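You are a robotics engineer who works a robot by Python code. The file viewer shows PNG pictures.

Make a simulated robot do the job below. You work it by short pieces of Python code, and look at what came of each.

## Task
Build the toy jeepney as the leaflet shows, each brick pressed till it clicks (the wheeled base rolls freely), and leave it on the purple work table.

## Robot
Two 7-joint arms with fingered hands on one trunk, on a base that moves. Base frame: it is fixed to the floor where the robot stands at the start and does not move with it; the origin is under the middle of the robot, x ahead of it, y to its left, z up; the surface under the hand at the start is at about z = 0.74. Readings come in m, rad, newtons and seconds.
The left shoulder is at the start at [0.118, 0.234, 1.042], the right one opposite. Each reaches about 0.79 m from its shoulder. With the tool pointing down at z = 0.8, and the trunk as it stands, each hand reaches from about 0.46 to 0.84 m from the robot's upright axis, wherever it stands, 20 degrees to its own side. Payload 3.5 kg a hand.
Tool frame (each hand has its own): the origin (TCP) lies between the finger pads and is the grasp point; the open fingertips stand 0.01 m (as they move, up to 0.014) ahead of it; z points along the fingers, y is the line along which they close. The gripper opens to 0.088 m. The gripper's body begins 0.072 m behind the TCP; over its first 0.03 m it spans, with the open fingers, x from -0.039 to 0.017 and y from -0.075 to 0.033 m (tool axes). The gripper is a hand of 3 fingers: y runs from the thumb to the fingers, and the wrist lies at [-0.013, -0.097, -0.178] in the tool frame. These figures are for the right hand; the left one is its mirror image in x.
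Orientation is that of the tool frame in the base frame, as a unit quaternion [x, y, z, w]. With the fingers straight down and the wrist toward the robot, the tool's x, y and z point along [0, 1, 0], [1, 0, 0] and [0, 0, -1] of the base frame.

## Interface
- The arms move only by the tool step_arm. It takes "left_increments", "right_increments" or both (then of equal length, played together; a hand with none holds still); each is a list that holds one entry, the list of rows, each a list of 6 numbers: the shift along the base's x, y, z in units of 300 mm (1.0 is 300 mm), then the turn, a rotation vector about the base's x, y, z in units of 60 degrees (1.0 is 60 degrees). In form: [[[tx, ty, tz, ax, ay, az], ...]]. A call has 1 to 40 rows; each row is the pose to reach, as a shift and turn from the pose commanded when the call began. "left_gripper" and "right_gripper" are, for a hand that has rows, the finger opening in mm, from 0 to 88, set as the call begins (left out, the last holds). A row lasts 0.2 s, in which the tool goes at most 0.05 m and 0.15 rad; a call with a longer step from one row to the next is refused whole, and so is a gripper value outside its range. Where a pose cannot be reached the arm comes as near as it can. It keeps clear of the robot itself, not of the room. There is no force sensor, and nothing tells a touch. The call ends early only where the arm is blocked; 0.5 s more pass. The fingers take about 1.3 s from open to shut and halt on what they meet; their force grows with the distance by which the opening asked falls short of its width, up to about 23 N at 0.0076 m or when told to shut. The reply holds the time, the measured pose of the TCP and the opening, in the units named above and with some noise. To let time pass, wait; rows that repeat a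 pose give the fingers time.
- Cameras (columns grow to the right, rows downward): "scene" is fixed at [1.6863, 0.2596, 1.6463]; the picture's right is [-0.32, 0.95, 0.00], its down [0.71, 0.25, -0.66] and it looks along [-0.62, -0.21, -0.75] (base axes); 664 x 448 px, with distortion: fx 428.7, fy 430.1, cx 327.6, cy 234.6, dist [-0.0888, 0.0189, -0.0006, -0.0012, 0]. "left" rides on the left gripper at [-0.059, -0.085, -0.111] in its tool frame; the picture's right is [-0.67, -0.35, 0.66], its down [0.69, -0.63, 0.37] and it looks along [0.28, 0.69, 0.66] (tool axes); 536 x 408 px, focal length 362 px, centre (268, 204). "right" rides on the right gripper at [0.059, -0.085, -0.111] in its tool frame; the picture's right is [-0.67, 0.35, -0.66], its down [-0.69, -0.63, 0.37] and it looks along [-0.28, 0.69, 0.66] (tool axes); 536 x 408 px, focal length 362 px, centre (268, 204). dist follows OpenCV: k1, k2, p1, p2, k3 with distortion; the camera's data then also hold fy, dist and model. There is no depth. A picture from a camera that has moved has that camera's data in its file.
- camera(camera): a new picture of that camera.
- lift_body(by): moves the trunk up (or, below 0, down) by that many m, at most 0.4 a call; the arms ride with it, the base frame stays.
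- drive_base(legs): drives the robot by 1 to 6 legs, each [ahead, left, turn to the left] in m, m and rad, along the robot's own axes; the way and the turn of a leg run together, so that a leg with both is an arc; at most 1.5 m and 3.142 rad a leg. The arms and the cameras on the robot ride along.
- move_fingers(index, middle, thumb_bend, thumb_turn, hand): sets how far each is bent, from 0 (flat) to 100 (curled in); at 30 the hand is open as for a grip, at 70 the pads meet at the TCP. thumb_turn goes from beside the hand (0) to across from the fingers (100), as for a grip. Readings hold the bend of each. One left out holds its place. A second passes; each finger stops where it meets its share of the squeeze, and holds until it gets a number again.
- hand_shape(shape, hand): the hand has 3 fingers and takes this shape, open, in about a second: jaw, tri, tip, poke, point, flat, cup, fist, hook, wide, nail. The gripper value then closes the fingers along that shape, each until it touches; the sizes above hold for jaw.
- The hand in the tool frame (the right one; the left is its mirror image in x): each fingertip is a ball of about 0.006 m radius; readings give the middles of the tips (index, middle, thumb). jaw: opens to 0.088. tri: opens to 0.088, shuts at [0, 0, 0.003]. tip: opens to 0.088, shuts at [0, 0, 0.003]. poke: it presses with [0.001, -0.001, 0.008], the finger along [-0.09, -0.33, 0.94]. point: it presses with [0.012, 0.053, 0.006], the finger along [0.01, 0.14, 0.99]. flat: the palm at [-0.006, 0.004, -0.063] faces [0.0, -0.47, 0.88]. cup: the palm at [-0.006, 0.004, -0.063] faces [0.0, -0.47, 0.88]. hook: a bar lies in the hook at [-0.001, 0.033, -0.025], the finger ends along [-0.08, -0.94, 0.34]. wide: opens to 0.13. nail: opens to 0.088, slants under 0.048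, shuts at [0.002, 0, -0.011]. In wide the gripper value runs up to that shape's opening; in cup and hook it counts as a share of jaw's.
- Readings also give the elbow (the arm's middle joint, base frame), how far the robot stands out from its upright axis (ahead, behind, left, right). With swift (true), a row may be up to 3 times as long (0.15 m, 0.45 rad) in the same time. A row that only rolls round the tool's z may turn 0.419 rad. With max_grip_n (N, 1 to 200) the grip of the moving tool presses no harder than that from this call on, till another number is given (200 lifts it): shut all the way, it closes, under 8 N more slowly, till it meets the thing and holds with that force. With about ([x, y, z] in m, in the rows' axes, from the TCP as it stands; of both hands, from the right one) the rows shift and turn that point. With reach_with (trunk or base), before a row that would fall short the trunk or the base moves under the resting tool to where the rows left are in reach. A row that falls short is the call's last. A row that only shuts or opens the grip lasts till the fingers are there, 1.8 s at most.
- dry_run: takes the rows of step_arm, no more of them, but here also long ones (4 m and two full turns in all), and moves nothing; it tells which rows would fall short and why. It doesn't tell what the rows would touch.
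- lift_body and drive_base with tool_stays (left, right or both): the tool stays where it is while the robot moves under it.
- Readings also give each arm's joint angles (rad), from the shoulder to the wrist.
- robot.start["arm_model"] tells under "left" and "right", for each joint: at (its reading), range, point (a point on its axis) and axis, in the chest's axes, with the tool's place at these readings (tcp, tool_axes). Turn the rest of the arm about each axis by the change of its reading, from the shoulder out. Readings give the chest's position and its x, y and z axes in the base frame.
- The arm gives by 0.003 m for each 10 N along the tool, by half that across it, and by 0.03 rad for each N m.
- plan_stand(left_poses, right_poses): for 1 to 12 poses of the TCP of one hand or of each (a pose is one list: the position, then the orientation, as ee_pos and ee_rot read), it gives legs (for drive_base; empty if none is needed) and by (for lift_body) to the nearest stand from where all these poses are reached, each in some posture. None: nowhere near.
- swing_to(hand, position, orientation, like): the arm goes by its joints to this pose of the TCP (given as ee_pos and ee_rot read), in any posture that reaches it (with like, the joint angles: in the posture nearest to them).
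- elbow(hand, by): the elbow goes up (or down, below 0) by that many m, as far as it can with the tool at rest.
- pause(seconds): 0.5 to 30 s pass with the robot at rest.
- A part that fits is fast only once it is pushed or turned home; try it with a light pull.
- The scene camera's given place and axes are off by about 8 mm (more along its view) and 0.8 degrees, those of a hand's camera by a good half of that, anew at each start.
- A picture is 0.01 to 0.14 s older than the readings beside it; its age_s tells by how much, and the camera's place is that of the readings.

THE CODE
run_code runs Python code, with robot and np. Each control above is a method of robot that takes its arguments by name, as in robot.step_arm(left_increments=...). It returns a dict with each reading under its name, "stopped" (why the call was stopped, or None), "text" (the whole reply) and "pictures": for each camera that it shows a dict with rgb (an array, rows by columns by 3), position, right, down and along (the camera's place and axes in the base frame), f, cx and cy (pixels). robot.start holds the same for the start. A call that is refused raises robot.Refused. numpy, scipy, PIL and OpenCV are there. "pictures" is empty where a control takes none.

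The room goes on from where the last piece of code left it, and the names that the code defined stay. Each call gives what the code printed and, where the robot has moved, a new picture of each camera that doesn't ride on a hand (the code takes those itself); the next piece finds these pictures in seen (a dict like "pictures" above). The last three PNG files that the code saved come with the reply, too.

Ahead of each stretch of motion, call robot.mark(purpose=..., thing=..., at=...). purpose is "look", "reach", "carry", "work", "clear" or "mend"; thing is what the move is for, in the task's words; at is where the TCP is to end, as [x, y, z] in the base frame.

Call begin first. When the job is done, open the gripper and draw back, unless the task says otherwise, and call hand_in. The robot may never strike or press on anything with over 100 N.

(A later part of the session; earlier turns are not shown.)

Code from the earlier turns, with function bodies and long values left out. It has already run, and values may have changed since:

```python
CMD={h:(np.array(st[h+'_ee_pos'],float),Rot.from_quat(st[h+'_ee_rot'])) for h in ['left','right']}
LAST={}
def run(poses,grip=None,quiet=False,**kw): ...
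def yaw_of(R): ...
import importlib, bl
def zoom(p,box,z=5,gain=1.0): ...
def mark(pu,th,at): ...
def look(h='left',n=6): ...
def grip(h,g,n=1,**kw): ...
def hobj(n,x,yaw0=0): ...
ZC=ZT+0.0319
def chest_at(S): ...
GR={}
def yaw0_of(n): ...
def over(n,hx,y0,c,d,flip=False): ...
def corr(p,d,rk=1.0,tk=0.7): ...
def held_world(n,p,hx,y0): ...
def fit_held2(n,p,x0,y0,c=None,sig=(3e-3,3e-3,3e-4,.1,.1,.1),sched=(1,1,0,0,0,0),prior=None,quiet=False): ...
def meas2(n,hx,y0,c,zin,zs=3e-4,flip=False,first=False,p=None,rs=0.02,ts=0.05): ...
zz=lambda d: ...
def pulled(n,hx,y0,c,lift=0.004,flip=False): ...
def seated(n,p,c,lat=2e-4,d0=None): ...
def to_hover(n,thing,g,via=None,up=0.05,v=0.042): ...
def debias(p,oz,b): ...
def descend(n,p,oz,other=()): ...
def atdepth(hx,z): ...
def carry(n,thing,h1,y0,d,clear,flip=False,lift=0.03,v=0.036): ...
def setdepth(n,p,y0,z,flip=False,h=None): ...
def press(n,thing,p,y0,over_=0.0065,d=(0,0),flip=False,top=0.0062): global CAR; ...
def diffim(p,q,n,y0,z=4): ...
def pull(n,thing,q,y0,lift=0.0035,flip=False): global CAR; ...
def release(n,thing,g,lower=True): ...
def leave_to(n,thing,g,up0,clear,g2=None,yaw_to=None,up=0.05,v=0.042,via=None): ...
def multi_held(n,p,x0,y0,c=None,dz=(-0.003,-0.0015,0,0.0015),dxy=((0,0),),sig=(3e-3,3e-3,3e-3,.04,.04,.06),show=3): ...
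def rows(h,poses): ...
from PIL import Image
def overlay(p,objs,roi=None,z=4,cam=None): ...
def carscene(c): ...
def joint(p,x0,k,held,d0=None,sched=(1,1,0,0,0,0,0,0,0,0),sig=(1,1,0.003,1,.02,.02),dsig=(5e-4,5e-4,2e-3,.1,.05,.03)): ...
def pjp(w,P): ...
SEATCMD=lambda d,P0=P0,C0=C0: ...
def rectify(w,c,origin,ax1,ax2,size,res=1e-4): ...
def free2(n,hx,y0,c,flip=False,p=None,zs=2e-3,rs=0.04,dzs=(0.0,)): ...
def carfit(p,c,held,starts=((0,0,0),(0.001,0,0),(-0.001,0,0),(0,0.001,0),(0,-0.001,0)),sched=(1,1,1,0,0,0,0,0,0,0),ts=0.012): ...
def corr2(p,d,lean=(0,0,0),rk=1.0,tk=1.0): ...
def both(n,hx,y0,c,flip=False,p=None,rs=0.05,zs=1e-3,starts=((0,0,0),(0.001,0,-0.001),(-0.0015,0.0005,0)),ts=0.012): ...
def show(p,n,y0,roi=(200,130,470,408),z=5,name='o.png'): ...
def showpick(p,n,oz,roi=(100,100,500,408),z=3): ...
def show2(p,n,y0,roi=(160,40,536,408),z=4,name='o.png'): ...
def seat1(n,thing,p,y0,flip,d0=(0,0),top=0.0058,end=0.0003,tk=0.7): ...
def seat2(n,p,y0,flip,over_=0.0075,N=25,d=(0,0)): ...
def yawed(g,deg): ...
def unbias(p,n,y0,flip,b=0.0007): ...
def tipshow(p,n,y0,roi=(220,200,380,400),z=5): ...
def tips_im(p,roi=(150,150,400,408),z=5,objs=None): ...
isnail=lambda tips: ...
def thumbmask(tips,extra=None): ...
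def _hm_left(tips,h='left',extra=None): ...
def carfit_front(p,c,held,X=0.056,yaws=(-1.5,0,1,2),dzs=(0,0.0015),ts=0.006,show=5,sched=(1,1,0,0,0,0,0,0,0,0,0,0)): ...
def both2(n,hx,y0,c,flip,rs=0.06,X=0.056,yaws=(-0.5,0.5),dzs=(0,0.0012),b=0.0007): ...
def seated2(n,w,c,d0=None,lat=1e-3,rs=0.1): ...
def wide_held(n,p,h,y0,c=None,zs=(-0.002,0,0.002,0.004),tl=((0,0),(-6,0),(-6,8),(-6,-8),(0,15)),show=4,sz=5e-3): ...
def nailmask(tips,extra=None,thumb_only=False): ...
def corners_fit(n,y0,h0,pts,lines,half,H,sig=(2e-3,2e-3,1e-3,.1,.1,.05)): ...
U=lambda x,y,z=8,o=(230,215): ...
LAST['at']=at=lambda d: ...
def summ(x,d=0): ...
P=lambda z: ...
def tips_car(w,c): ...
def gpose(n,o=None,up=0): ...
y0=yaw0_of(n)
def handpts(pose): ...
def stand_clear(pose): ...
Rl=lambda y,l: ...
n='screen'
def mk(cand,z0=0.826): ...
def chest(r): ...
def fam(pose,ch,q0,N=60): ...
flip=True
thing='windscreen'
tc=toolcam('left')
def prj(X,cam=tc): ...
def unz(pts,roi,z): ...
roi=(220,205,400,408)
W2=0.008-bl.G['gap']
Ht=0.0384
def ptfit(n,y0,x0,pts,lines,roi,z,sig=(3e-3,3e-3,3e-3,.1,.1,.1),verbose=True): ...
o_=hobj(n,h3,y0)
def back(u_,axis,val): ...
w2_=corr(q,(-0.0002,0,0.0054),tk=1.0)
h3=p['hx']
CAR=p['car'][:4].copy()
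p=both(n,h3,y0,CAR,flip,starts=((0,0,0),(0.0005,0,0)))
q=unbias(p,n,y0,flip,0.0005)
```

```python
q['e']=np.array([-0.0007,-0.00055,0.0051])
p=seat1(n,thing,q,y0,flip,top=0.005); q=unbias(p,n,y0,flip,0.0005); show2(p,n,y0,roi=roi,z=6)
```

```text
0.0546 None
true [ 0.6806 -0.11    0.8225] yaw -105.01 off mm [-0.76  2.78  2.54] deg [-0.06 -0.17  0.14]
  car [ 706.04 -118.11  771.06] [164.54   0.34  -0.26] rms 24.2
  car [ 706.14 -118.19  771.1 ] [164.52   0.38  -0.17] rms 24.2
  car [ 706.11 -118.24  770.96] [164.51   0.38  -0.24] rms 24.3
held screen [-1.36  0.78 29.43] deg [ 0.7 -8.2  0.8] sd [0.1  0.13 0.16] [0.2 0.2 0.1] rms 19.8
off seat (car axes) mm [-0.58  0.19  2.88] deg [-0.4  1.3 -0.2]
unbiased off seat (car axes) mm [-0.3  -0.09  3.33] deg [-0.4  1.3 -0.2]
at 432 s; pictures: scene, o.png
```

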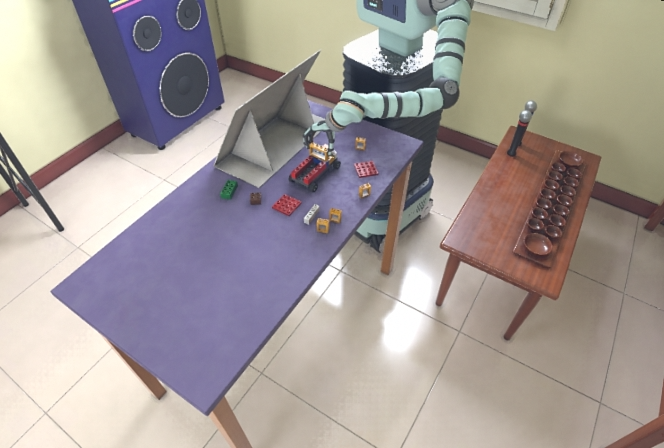

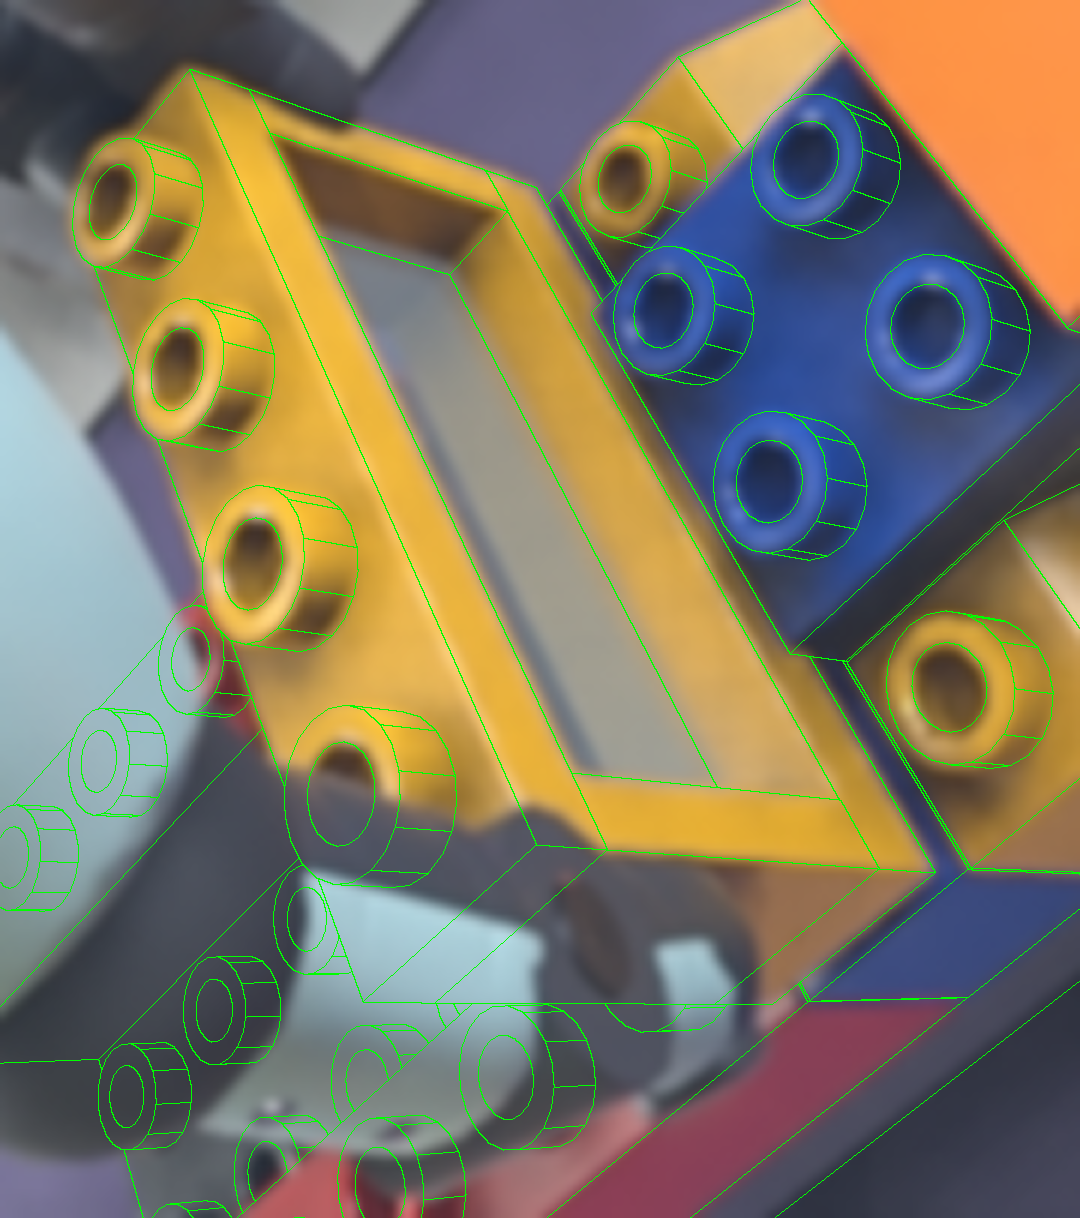

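```python
p=seat2(n,p,y0,flip,over_=0.006,N=20,d=(-0.0005,0)); q=unbias(p,n,y0,flip,0.0005); show2(p,n,y0,roi=roi,z=6)
```

```text
0.054 None
true [ 0.6822 -0.111   0.8186] yaw -104.84 off mm [0.36 1.89 4.93] deg [-0.16 -0.39  0.31]
  car [ 708.59 -118.94  770.82] [164.65   0.48  -0.13] rms 25.2
  car [ 708.54 -118.97  770.76] [164.63   0.5   -0.19] rms 25.2
  car [ 708.42 -118.76  770.72] [164.79   0.49  -0.24] rms 25.2
held screen [-0.49  0.37 28.87] deg [ 1.  -7.3  1.1] sd [0.13 0.15 0.18] [0.2 0.2 0.1] rms 19.7
off seat (car axes) mm [-0.67  0.2  -0.04] deg [-0.8  2.2 -0.5]
unbiased off seat (car axes) mm [-0.38 -0.08  0.41] deg [-0.8  2.2 -0.5]
at 433 s; pictures: scene, o.png
```

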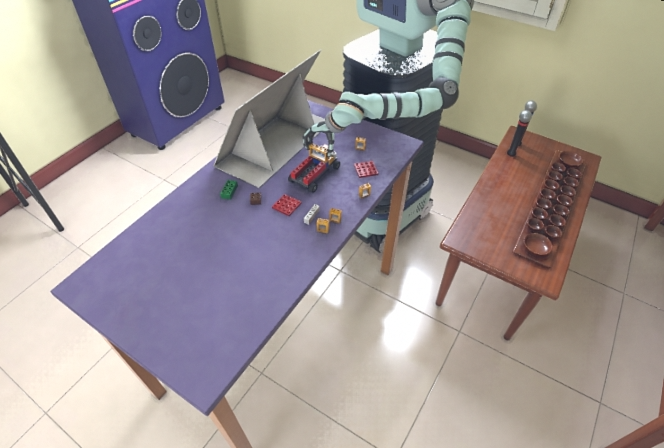

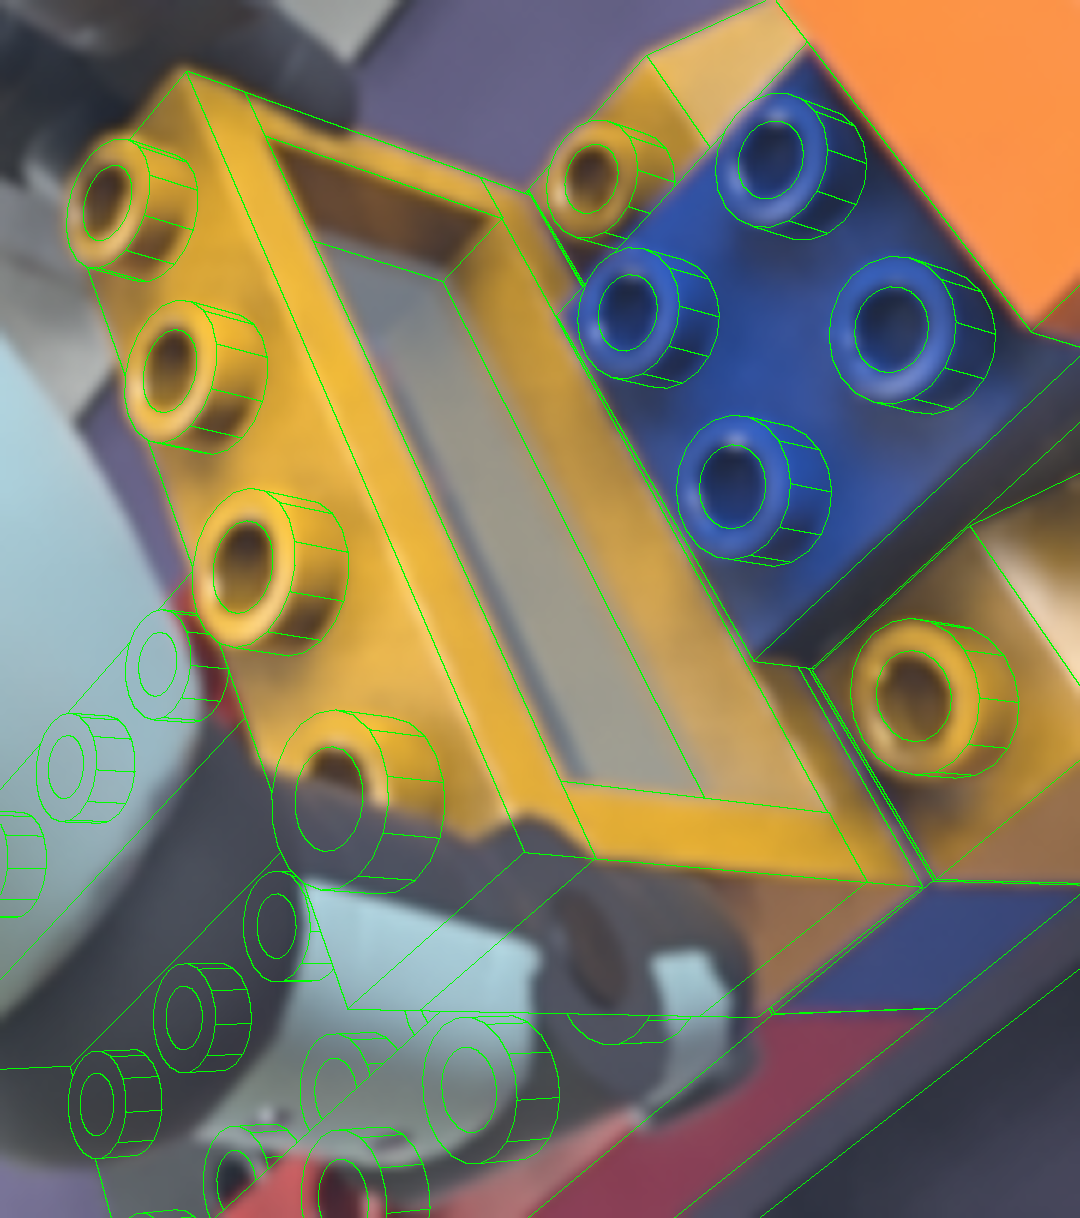

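```python
pa=p
q2=dict(p); q2['a']=np.radians([-0.3,2.0,0]); q2['e']=np.zeros(3)
w=corr(q2,(0,0,-0.0018),tk=1.0)
r=run({'left':[w]})
p=both(n,p['hx'],y0,p['car'],flip); q=unbias(p,n,y0,flip,0.0005)
a_,b_=overlay(p,carscene(p['car'])+[held_world(n,p,p['hx'],y0)],roi=roi,z=4)
Image.fromarray(np.hstack([zoom(p,roi,4,1.2),b_])).save('o.png')
```

```text
left at [ 0.6803 -0.1117  0.8196] err mm [-2.6  1.3  7.6] deg [ 0.   -0.42  0.22] w 0.0537 rows 1 t 433.9
true [ 0.6827 -0.1113  0.8182] yaw -104.78 off mm [-0.18  1.7   6.22] deg [ 0.05 -0.35  0.34]
  car [ 707.7  -118.31  771.09] [164.66   0.35  -0.23] rms 23.7
  car [ 707.75 -118.36  771.2 ] [164.6    0.36  -0.15] rms 23.7
  car [ 707.75 -118.36  771.15] [164.63   0.37  -0.16] rms 23.7
held screen [-0.83 -0.06 28.36] deg [ 1.  -7.6  1.2] sd [0.11 0.15 0.16] [0.2 0.2 0.1] rms 19.5
off seat (car axes) mm [-0.73  0.33 -0.41] deg [-0.6 -0.1 -0.6]
unbiased off seat (car axes) mm [-0.47  0.05  0.05] deg [-0.6 -0.1 -0.6]
at 434 s; pictures: scene, o.png
```

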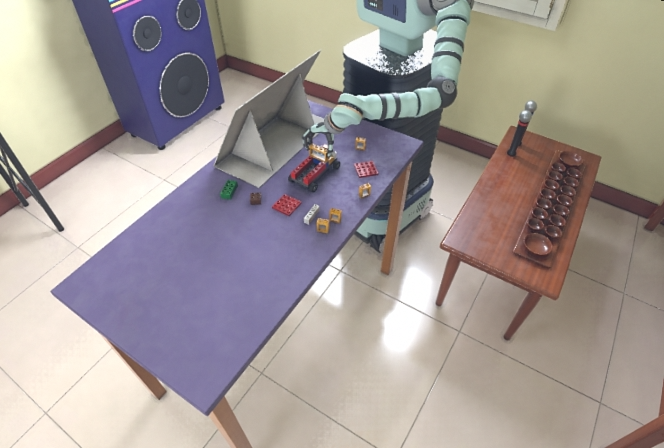

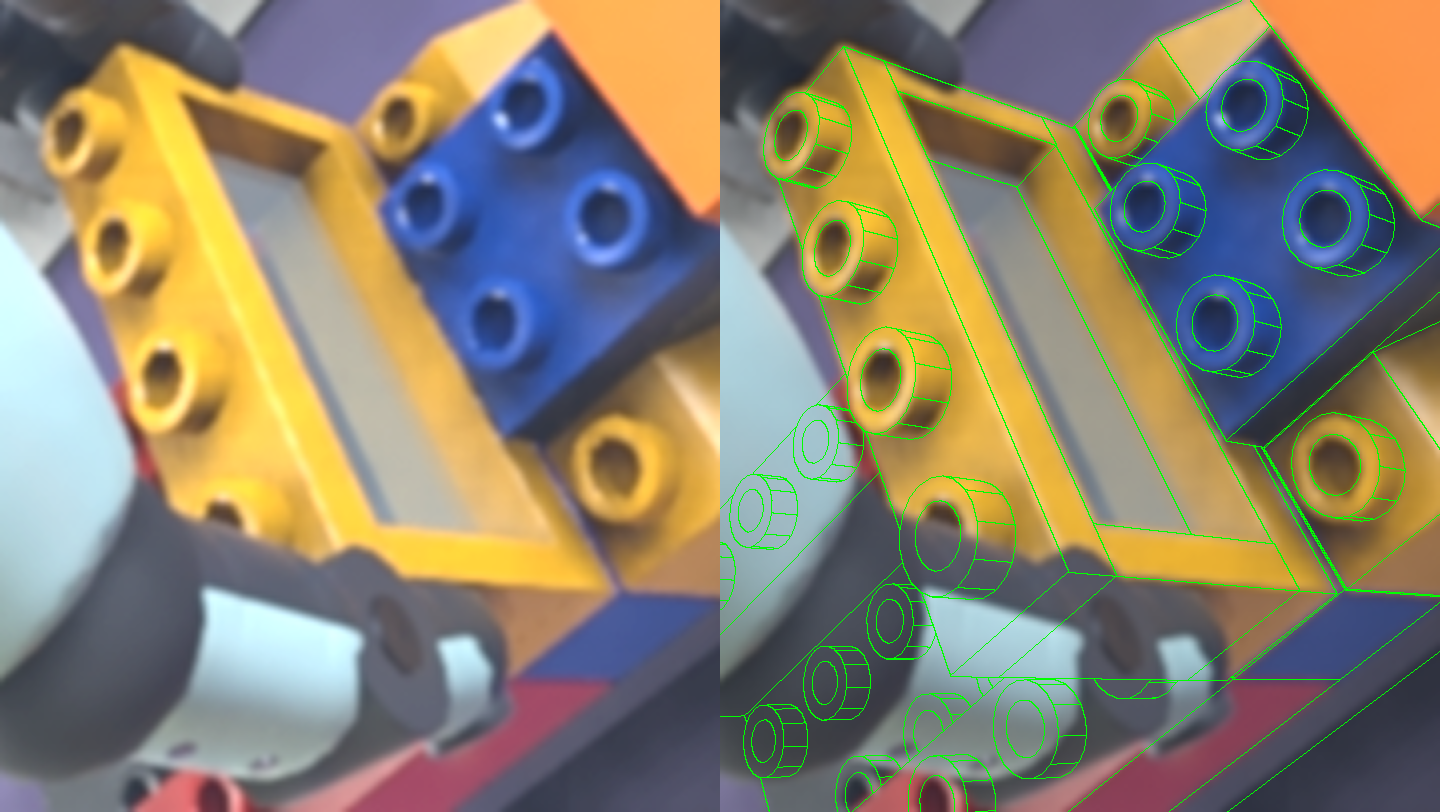

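```python
CAR=p['car'][:4].copy(); CAR[2]=ZC
LAST['rest']=(CMD['left'][0]+[0,0,0.0072],CMD['left'][1]); release(n,thing,74)
n='w1'; GR['w1']=(0.0007,0,0.0383,90); y0=yaw0_of(n); print(y0)
OFF=np.array([0.0,0.0018,0.0])
p,o,oz,v=leave_to(n,'side window',76,0.032,0.858,g2=34,up=0.04); print(LAST['r']['left_elbow']); showpick(p,n,oz,roi=(0,0,536,408),z=2)
```

```text
-180.0
12 every row is in reach
[0.794, 0.799, -0.777, 1.648, 2.386, -2.108, -0.99] None 0.0339 438.8
true [ 0.5316 -0.0168  0.8176] yaw -173.87 off mm [ 0.7   2.48 -0.29] deg [-0.04  0.13  0.03]
w1 moved mm [1.2 2.2] yaw 96.0 rms 16.5 | free z -1.14 +- 0.37 rms 16.6
[0.5216, 0.2525, 1.005]
at 439 s; pictures: scene, o.png
```

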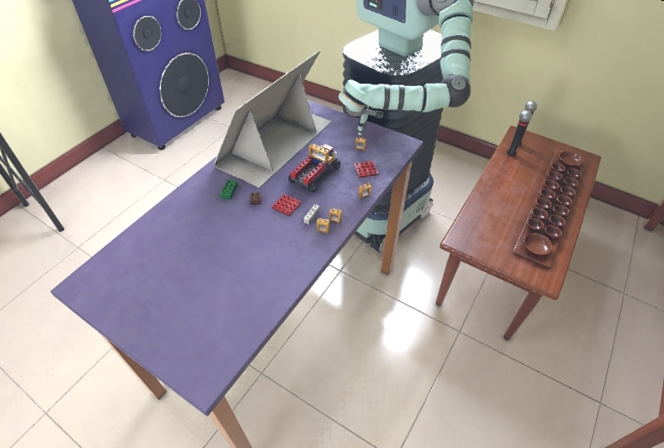

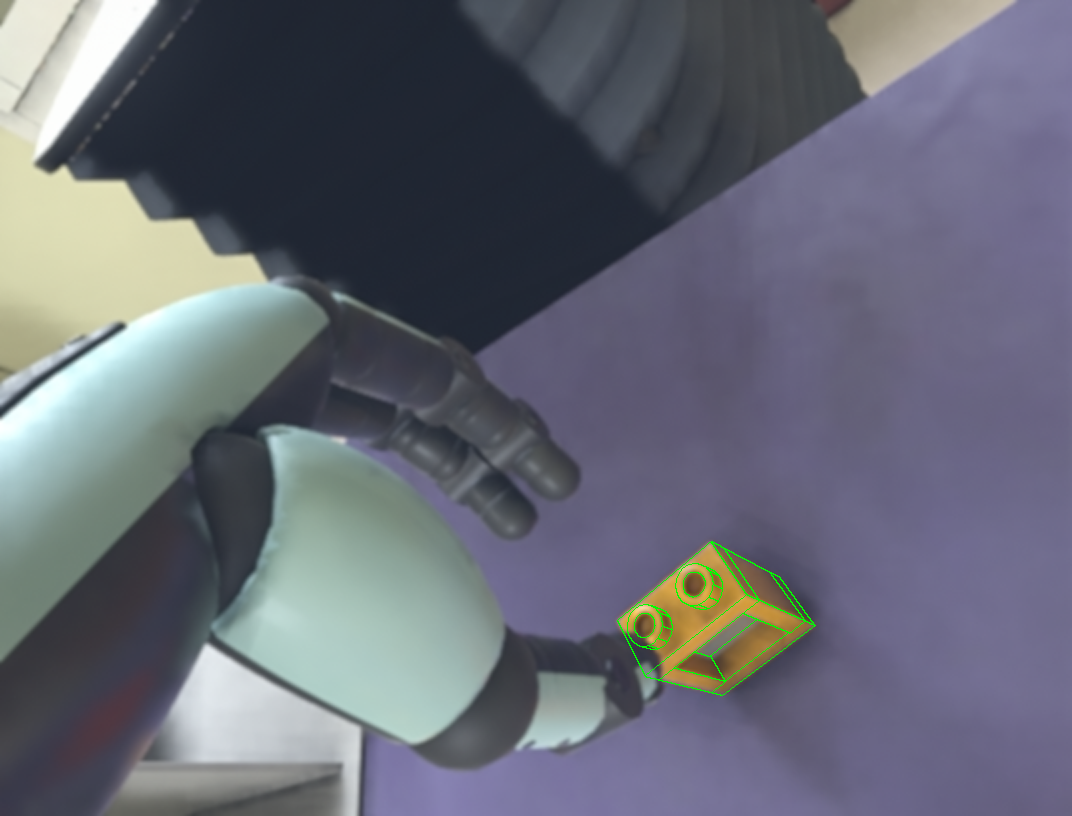

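```python
oz=(o+oz)/2
p,hx,oz,v=descend(n,p,oz); showpick(p,n,oz,roi=(200,180,440,408),z=5)
```

```text
true [ 0.5308 -0.0155  0.7773] yaw -173.79 off mm [-0.37  2.44 -0.2 ] deg [-0.09  0.29  0.2 ]
w1 moved mm [-0.4 -0.1] yaw 96.4 rms 15.2 | free z -1.18 +- 0.3 rms 15.3
in hand [ 1.25 -0.18 38.85] [ 0.2 -0.  -0.2] reading z 37.7 cmd z 37.9
at 440 s; pictures: scene, o.png
```

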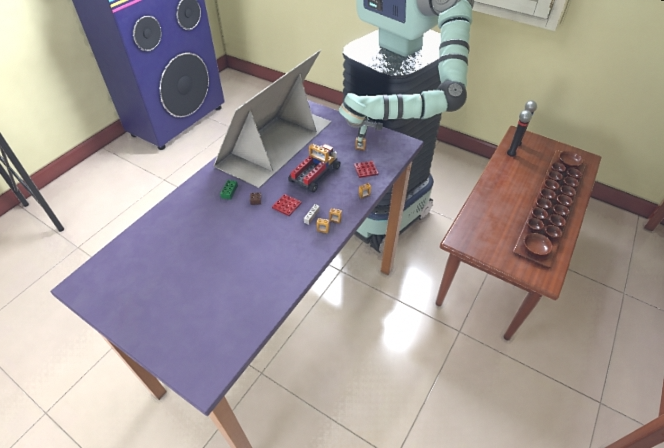

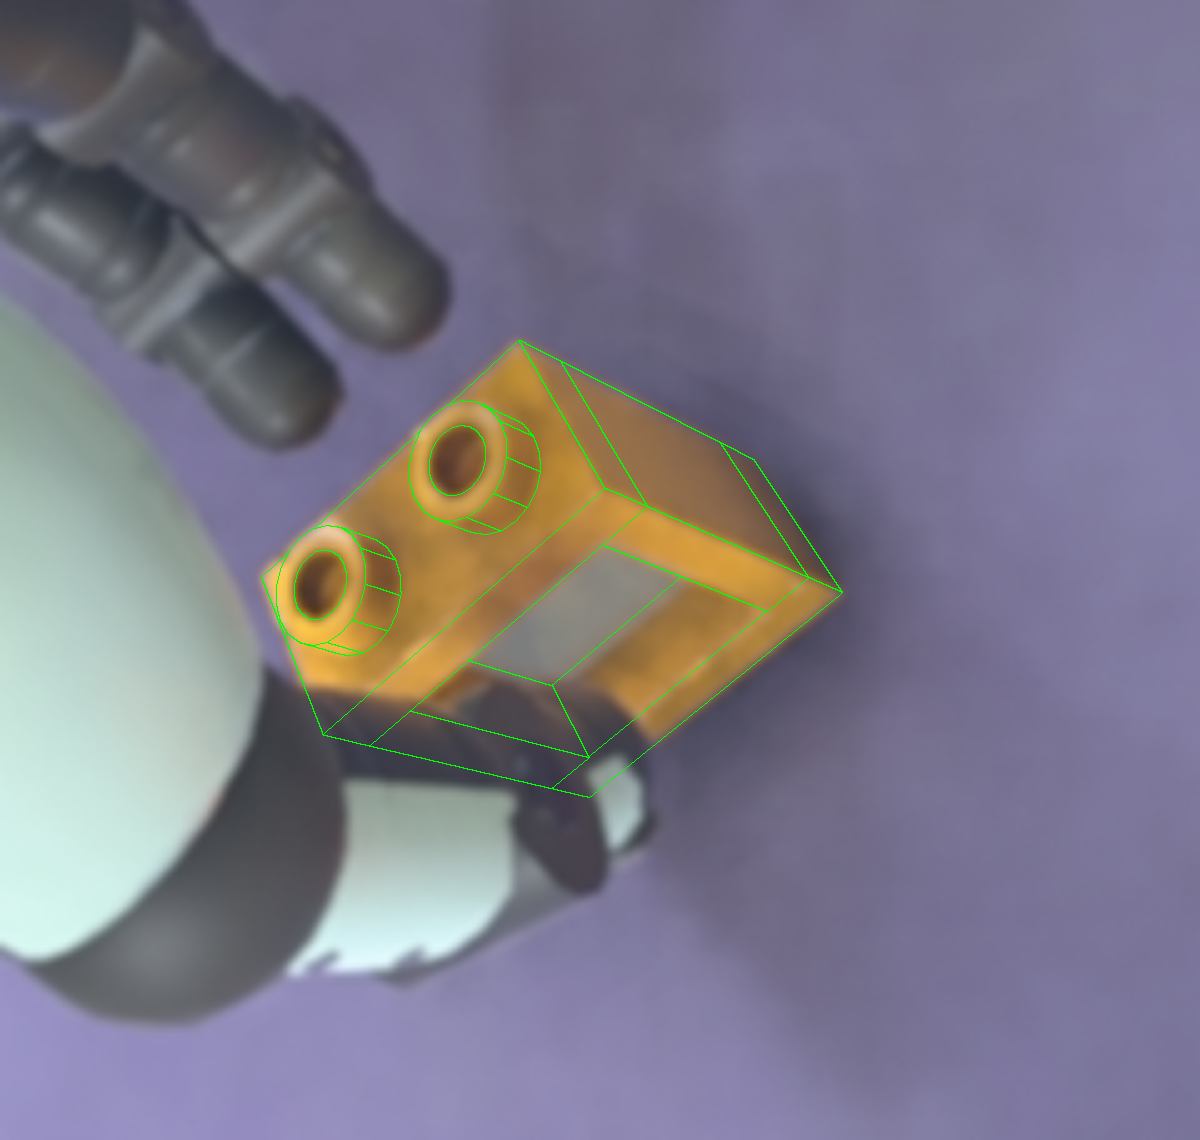

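```python
thing='side window'
r=grip('left',0,max_grip_n=12)
print(LAST['r']['left_fingertips'],LAST['r']['left_grip_width'])
p=look('left',12); h1,v=multi_held(n,p,hx,y0,dz=(-0.001,0,0.001))
tips_im(p,roi=(200,180,440,408),z=5,objs=[held_world(n,p,h1,y0)])
```

```text
w 0.0129 tips [[-4.9, 9.3, 1.9], [8.5, 9.3, 3.4], [0.9, -16.8, 2.8]] t 441.4
[[-0.0049, 0.0093, 0.0019], [0.0085, 0.0093, 0.0034], [0.0009, -0.0168, 0.0028]] 0.0129
true [ 0.5311 -0.0155  0.7776] yaw -173.78 off mm [-0.15  2.44  0.11] deg [-0.09  0.23  0.2 ]
  rms 18.5 [ 1.64 -1.79 40.5 ] [ 0.5 -0.5 -1.5]
  rms 18.7 [ 1.72 -1.68 40.87] [ 0.8 -0.7 -1.4]
  rms 21.8 [ 1.72 -1.43 41.56] [ 1.9 -2.3 -1.8]
at 441 s; pictures: scene, o.png
```

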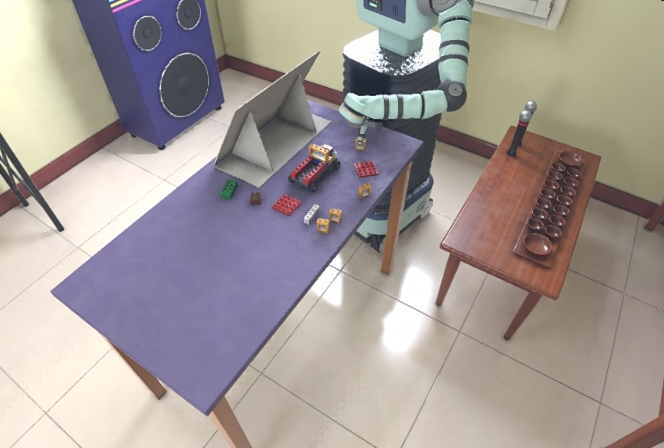

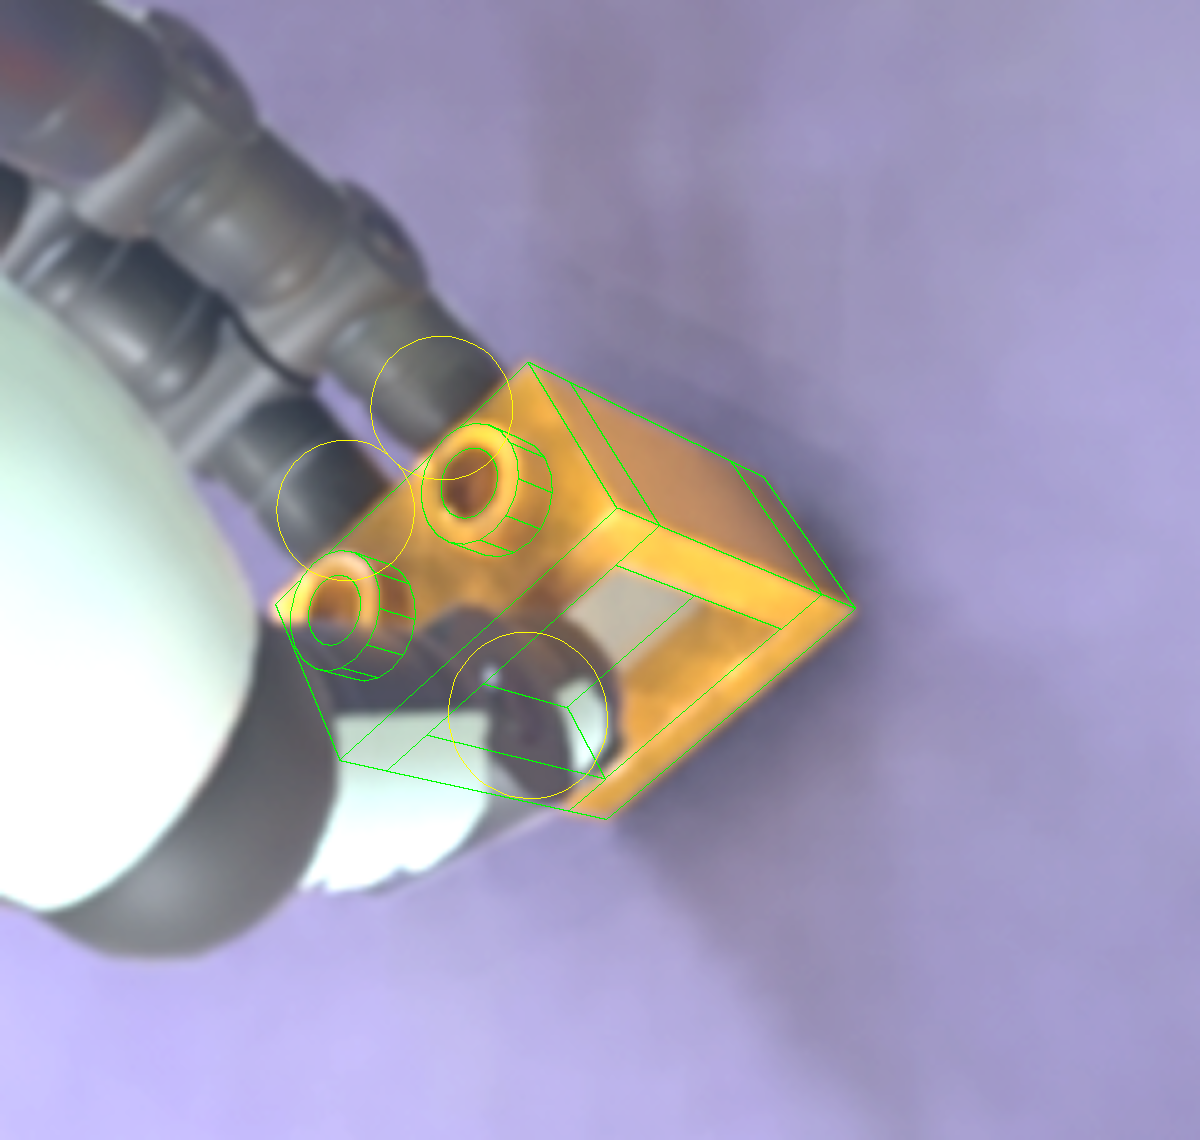

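```python
h1=atdepth(h1,0.0385); h1,v=fit_held2(n,p,h1,y0,None,sig=(2e-3,2e-3,1e-4,.03,.03,.05),sched=(1,0,0,0,0,0))
def pickflip(n,h1,y0):
    for f in (False,True):
        if abs((yaw_of(over(n,h1,y0,CAR,(0,0,0),f)[1])+105+180)%360-180)<60: return f
flip=pickflip(n,h1,y0); print(flip)
r=carry(n,thing,h1,y0,(0,0,0.009),0.846,flip,lift=0.035,v=0.04); print(r['left_elbow'])
p=both(n,h1,y0,CAR,flip,zs=3e-4); show2(p,n,y0,roi=(180,100,536,408),z=4)
```

```text
held w1 [ 1.05 -2.68 38.51] deg [-0.2 -0.  -1.6] sd [0.15 0.1  0.1 ] [0.2 0.3 0.3] rms 18.5
False
12 every row is in reach
0.0093 [1.075, 0.534, -0.62, 0.897, 1.915, -1.496, -0.695] None
[0.5411, 0.1398, 1.0353]
true [ 0.7146 -0.1484  0.8384] yaw -106.96 off mm [-0.31  1.43  0.14] deg [-0.25 -0.14 -0.03]
  car [ 706.88 -119.07  772.12] [164.34   0.04  -0.19] rms 25.9
  car [ 706.89 -119.09  772.1 ] [164.34   0.04  -0.18] rms 25.9
  car [ 706.85 -119.04  772.09] [164.35   0.01  -0.23] rms 25.9
held w1 [ 1.38 -3.06 38.64] deg [ 1.4 -0.7  0.8] sd [0.17 0.17 0.23] [0.2 0.3 0.4] rms 21.6
off seat (car axes) mm [-0.91 -0.82  8.44] deg [-1.4 -0.2 -2. ]
at 444 s; pictures: scene, o.png
```

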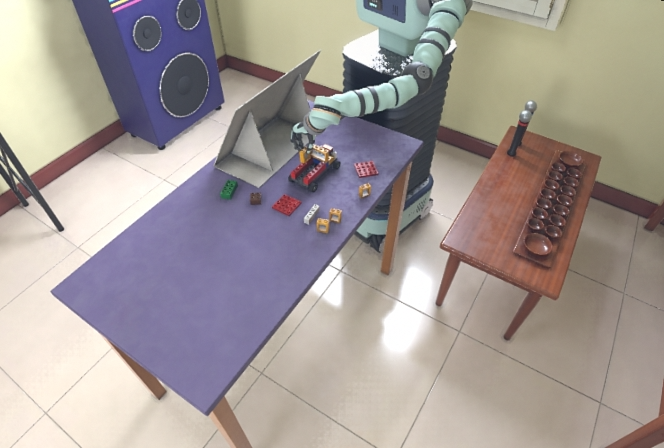

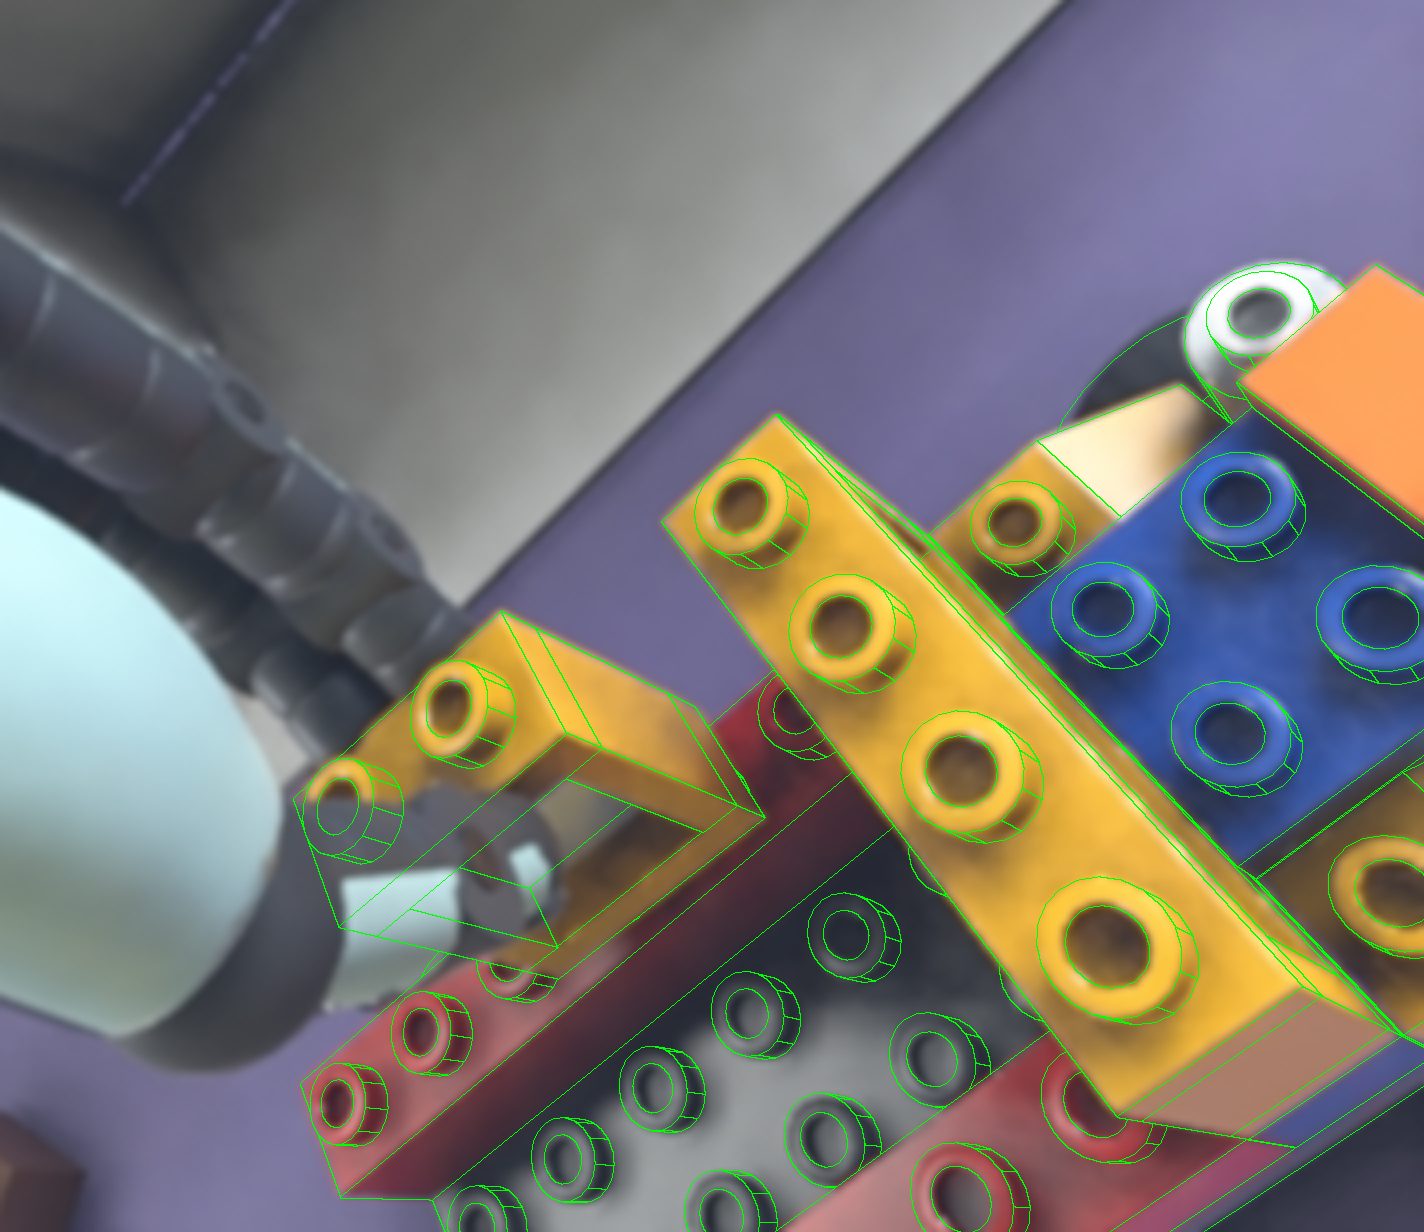

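```python
print(p['tips'])
roi=(240,240,400,380)
a_,b_=overlay(p,[held_world(n,p,p['hx'],y0)],roi=roi,z=8); Image.fromarray(zoom(p,roi,8,1.2)).save('a.png'); Image.fromarray(b_).save('o.png')
o_=hobj(n,p['hx'],y0)
for sx in (-1,1):
  for sy in (-1,1):
    for z in (0,Ht): print(sx,sy,z,((prj(o_[2]+o_[3]@[sx*0.0159,sy*W2,z])[0]-roi[:2]+0.5)*8).round())
```

```text
[[-0.004, 0.008, 0.0031], [0.0085, 0.0093, 0.0034], [0.0004, -0.0146, 0.0017]]
-1 -1 0 [637. 837.]
-1 -1 0.0384 [198. 734.]
-1 1 0 [531. 608.]
-1 1 0.0384 [106. 476.]
1 -1 0 [1049.  515.]
1 -1 0.0384 [654. 347.]
1 1 0 [910. 295.]
1 1 0.0384 [522. 102.]
at 444 s; pictures: a.png, o.png
```

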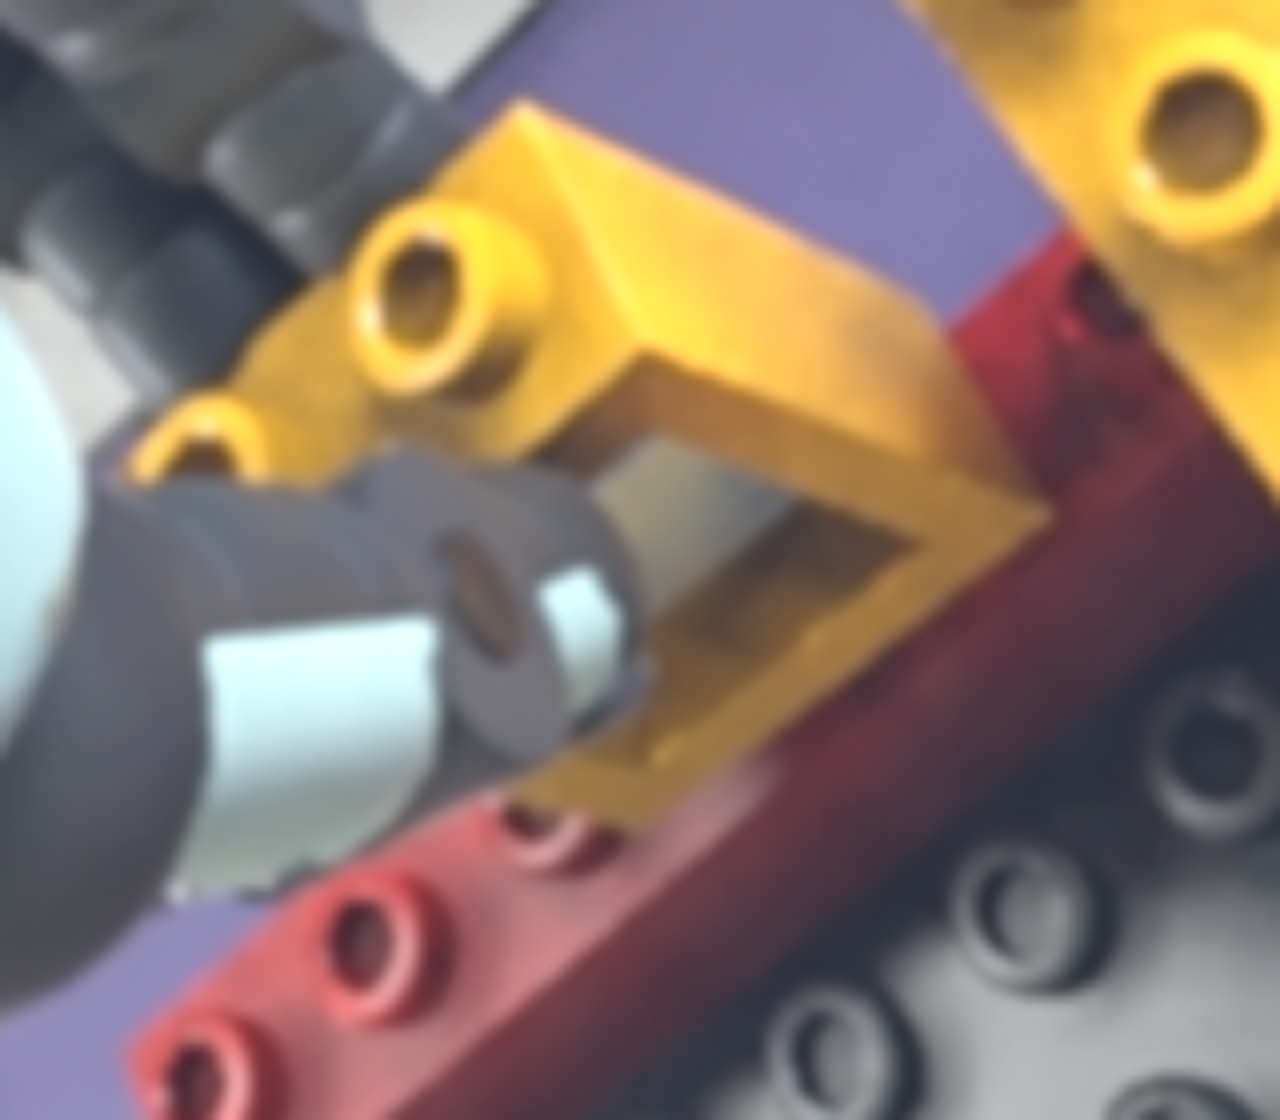

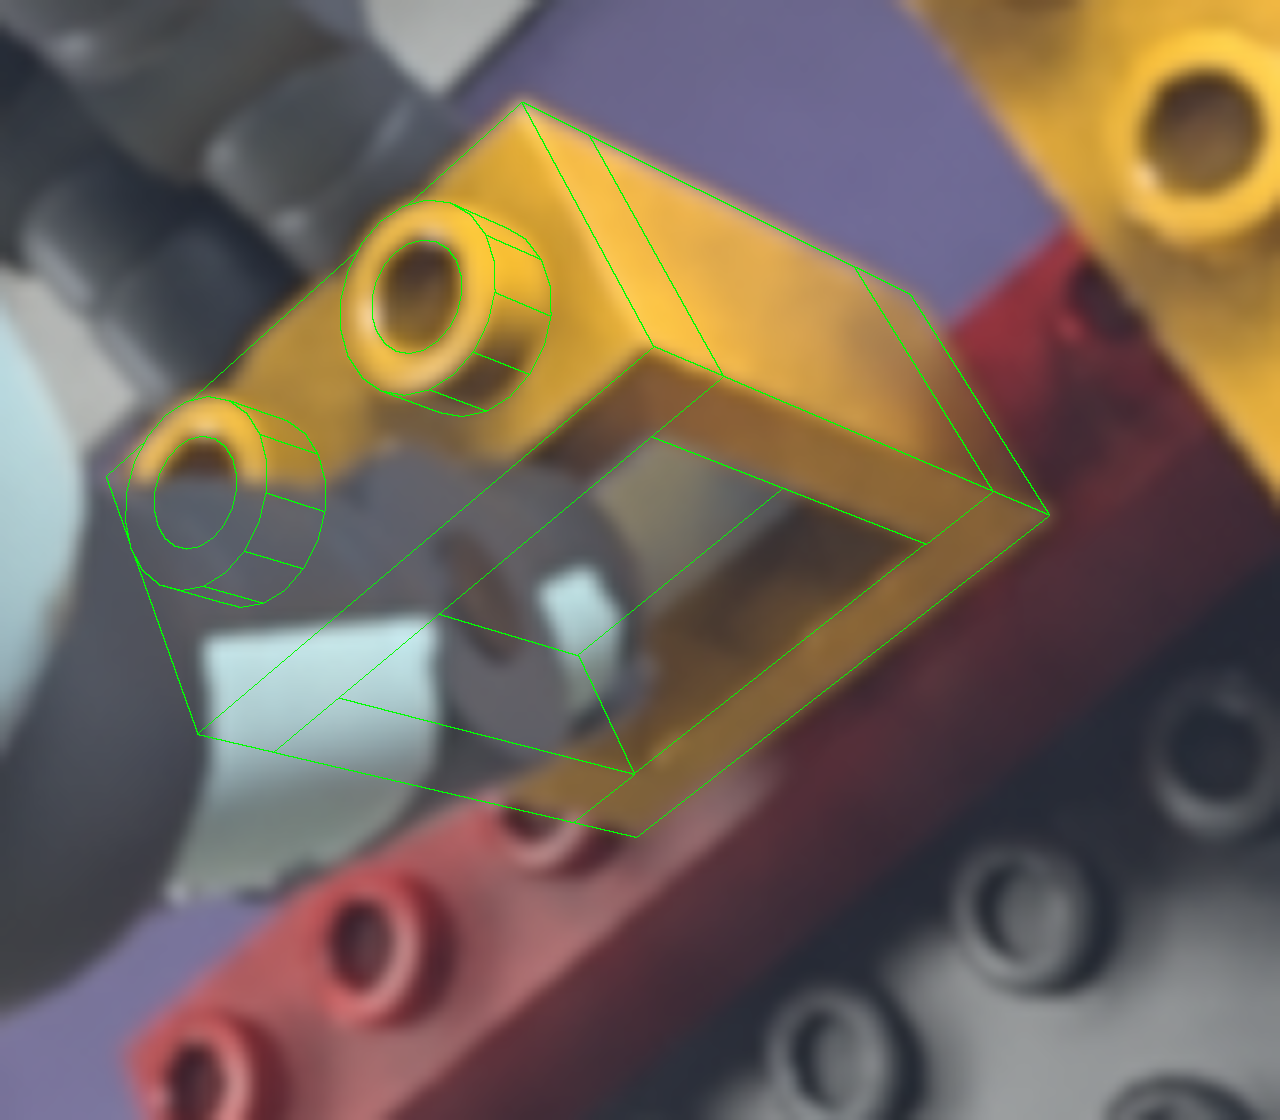

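```python
CAR=p['car'][:4].copy()
q=unbias(p,n,y0,flip,0.0003); w2_=corr(q,(0,0,0.0056),tk=0.8)
mark('carry',thing,w2_[0]); r=run({'left':[w2_]})
p=both(n,p['hx'],y0,CAR,flip,zs=3e-4,starts=((0,0,0),)); q=unbias(p,n,y0,flip,0.0003); print(p['tips'])
```

```text
unbiased off seat (car axes) mm [-0.79 -0.97  8.74] deg [-1.4 -0.2 -2. ]
left at [ 0.7149 -0.146   0.8348] err mm [ 0.8  3.9 -0.3] deg [-0.11 -0.24 -0.17] w 0.0093 rows 1 t 444.9
true [ 0.7151 -0.1479  0.8353] yaw -104.83 off mm [1.01 2.05 0.14] deg [-0.07 -0.19  0.06]
  car [ 707.14 -118.72  772.57] [164.48  -0.02  -0.32] rms 26.9
held w1 [ 1.43 -3.   38.81] deg [ 1.4 -0.7  0.6] sd [0.18 0.18 0.25] [0.3 0.3 0.3] rms 23.4
off seat (car axes) mm [-1.01 -0.44  4.76] deg [-0.5  0.1  0.1]
unbiased off seat (car axes) mm [-0.88 -0.59  5.06] deg [-0.5  0.1  0.1]
[[-0.004, 0.008, 0.0031], [0.0085, 0.0093, 0.0034], [0.0004, -0.0146, 0.0017]]
at 445 s; pictures: scene
```

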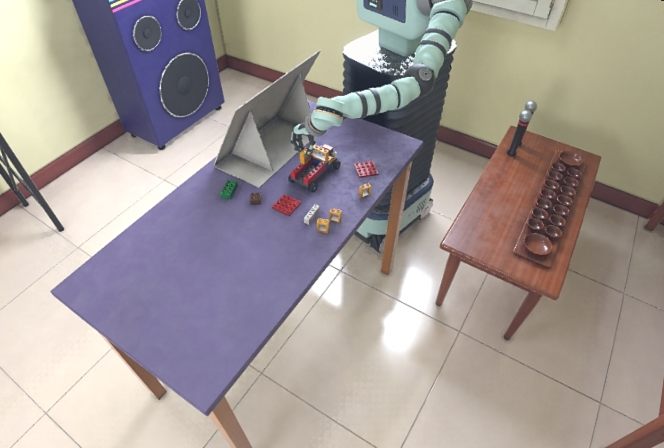

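```python
p=seat1(n,thing,q,y0,flip,top=0.0052,end=0.0012); q=unbias(p,n,y0,flip,0.0003); show2(p,n,y0,roi=(220,200,440,408),z=5); print(p['tips'])
```

```text
0.0093 None
true [ 0.7142 -0.1485  0.834 ] yaw -104.93 off mm [1.   1.5  2.74] deg [ 0.15 -0.39  0.06]
  car [ 708.24 -119.05  772.88] [164.43  -0.01  -0.32] rms 26.6
  car [ 708.25 -119.05  772.88] [164.43  -0.01  -0.31] rms 26.6
  car [ 707.73 -118.97  771.62] [164.5   -0.23  -1.11] rms 28.1
held w1 [ 2.05 -2.67 39.  ] deg [ 1.7 -0.   0.9] sd [0.2  0.27 0.43] [0.3 0.3 0.4] rms 21.2
off seat (car axes) mm [0.14 0.8  3.02] deg [-0.7  0.8 -0.3]
unbiased off seat (car axes) mm [0.27 0.64 3.31] deg [-0.7  0.8 -0.3]
[[-0.004, 0.008, 0.0031], [0.0085, 0.0093, 0.0034], [0.0004, -0.0146, 0.0017]]
at 446 s; pictures: scene, o.png
```

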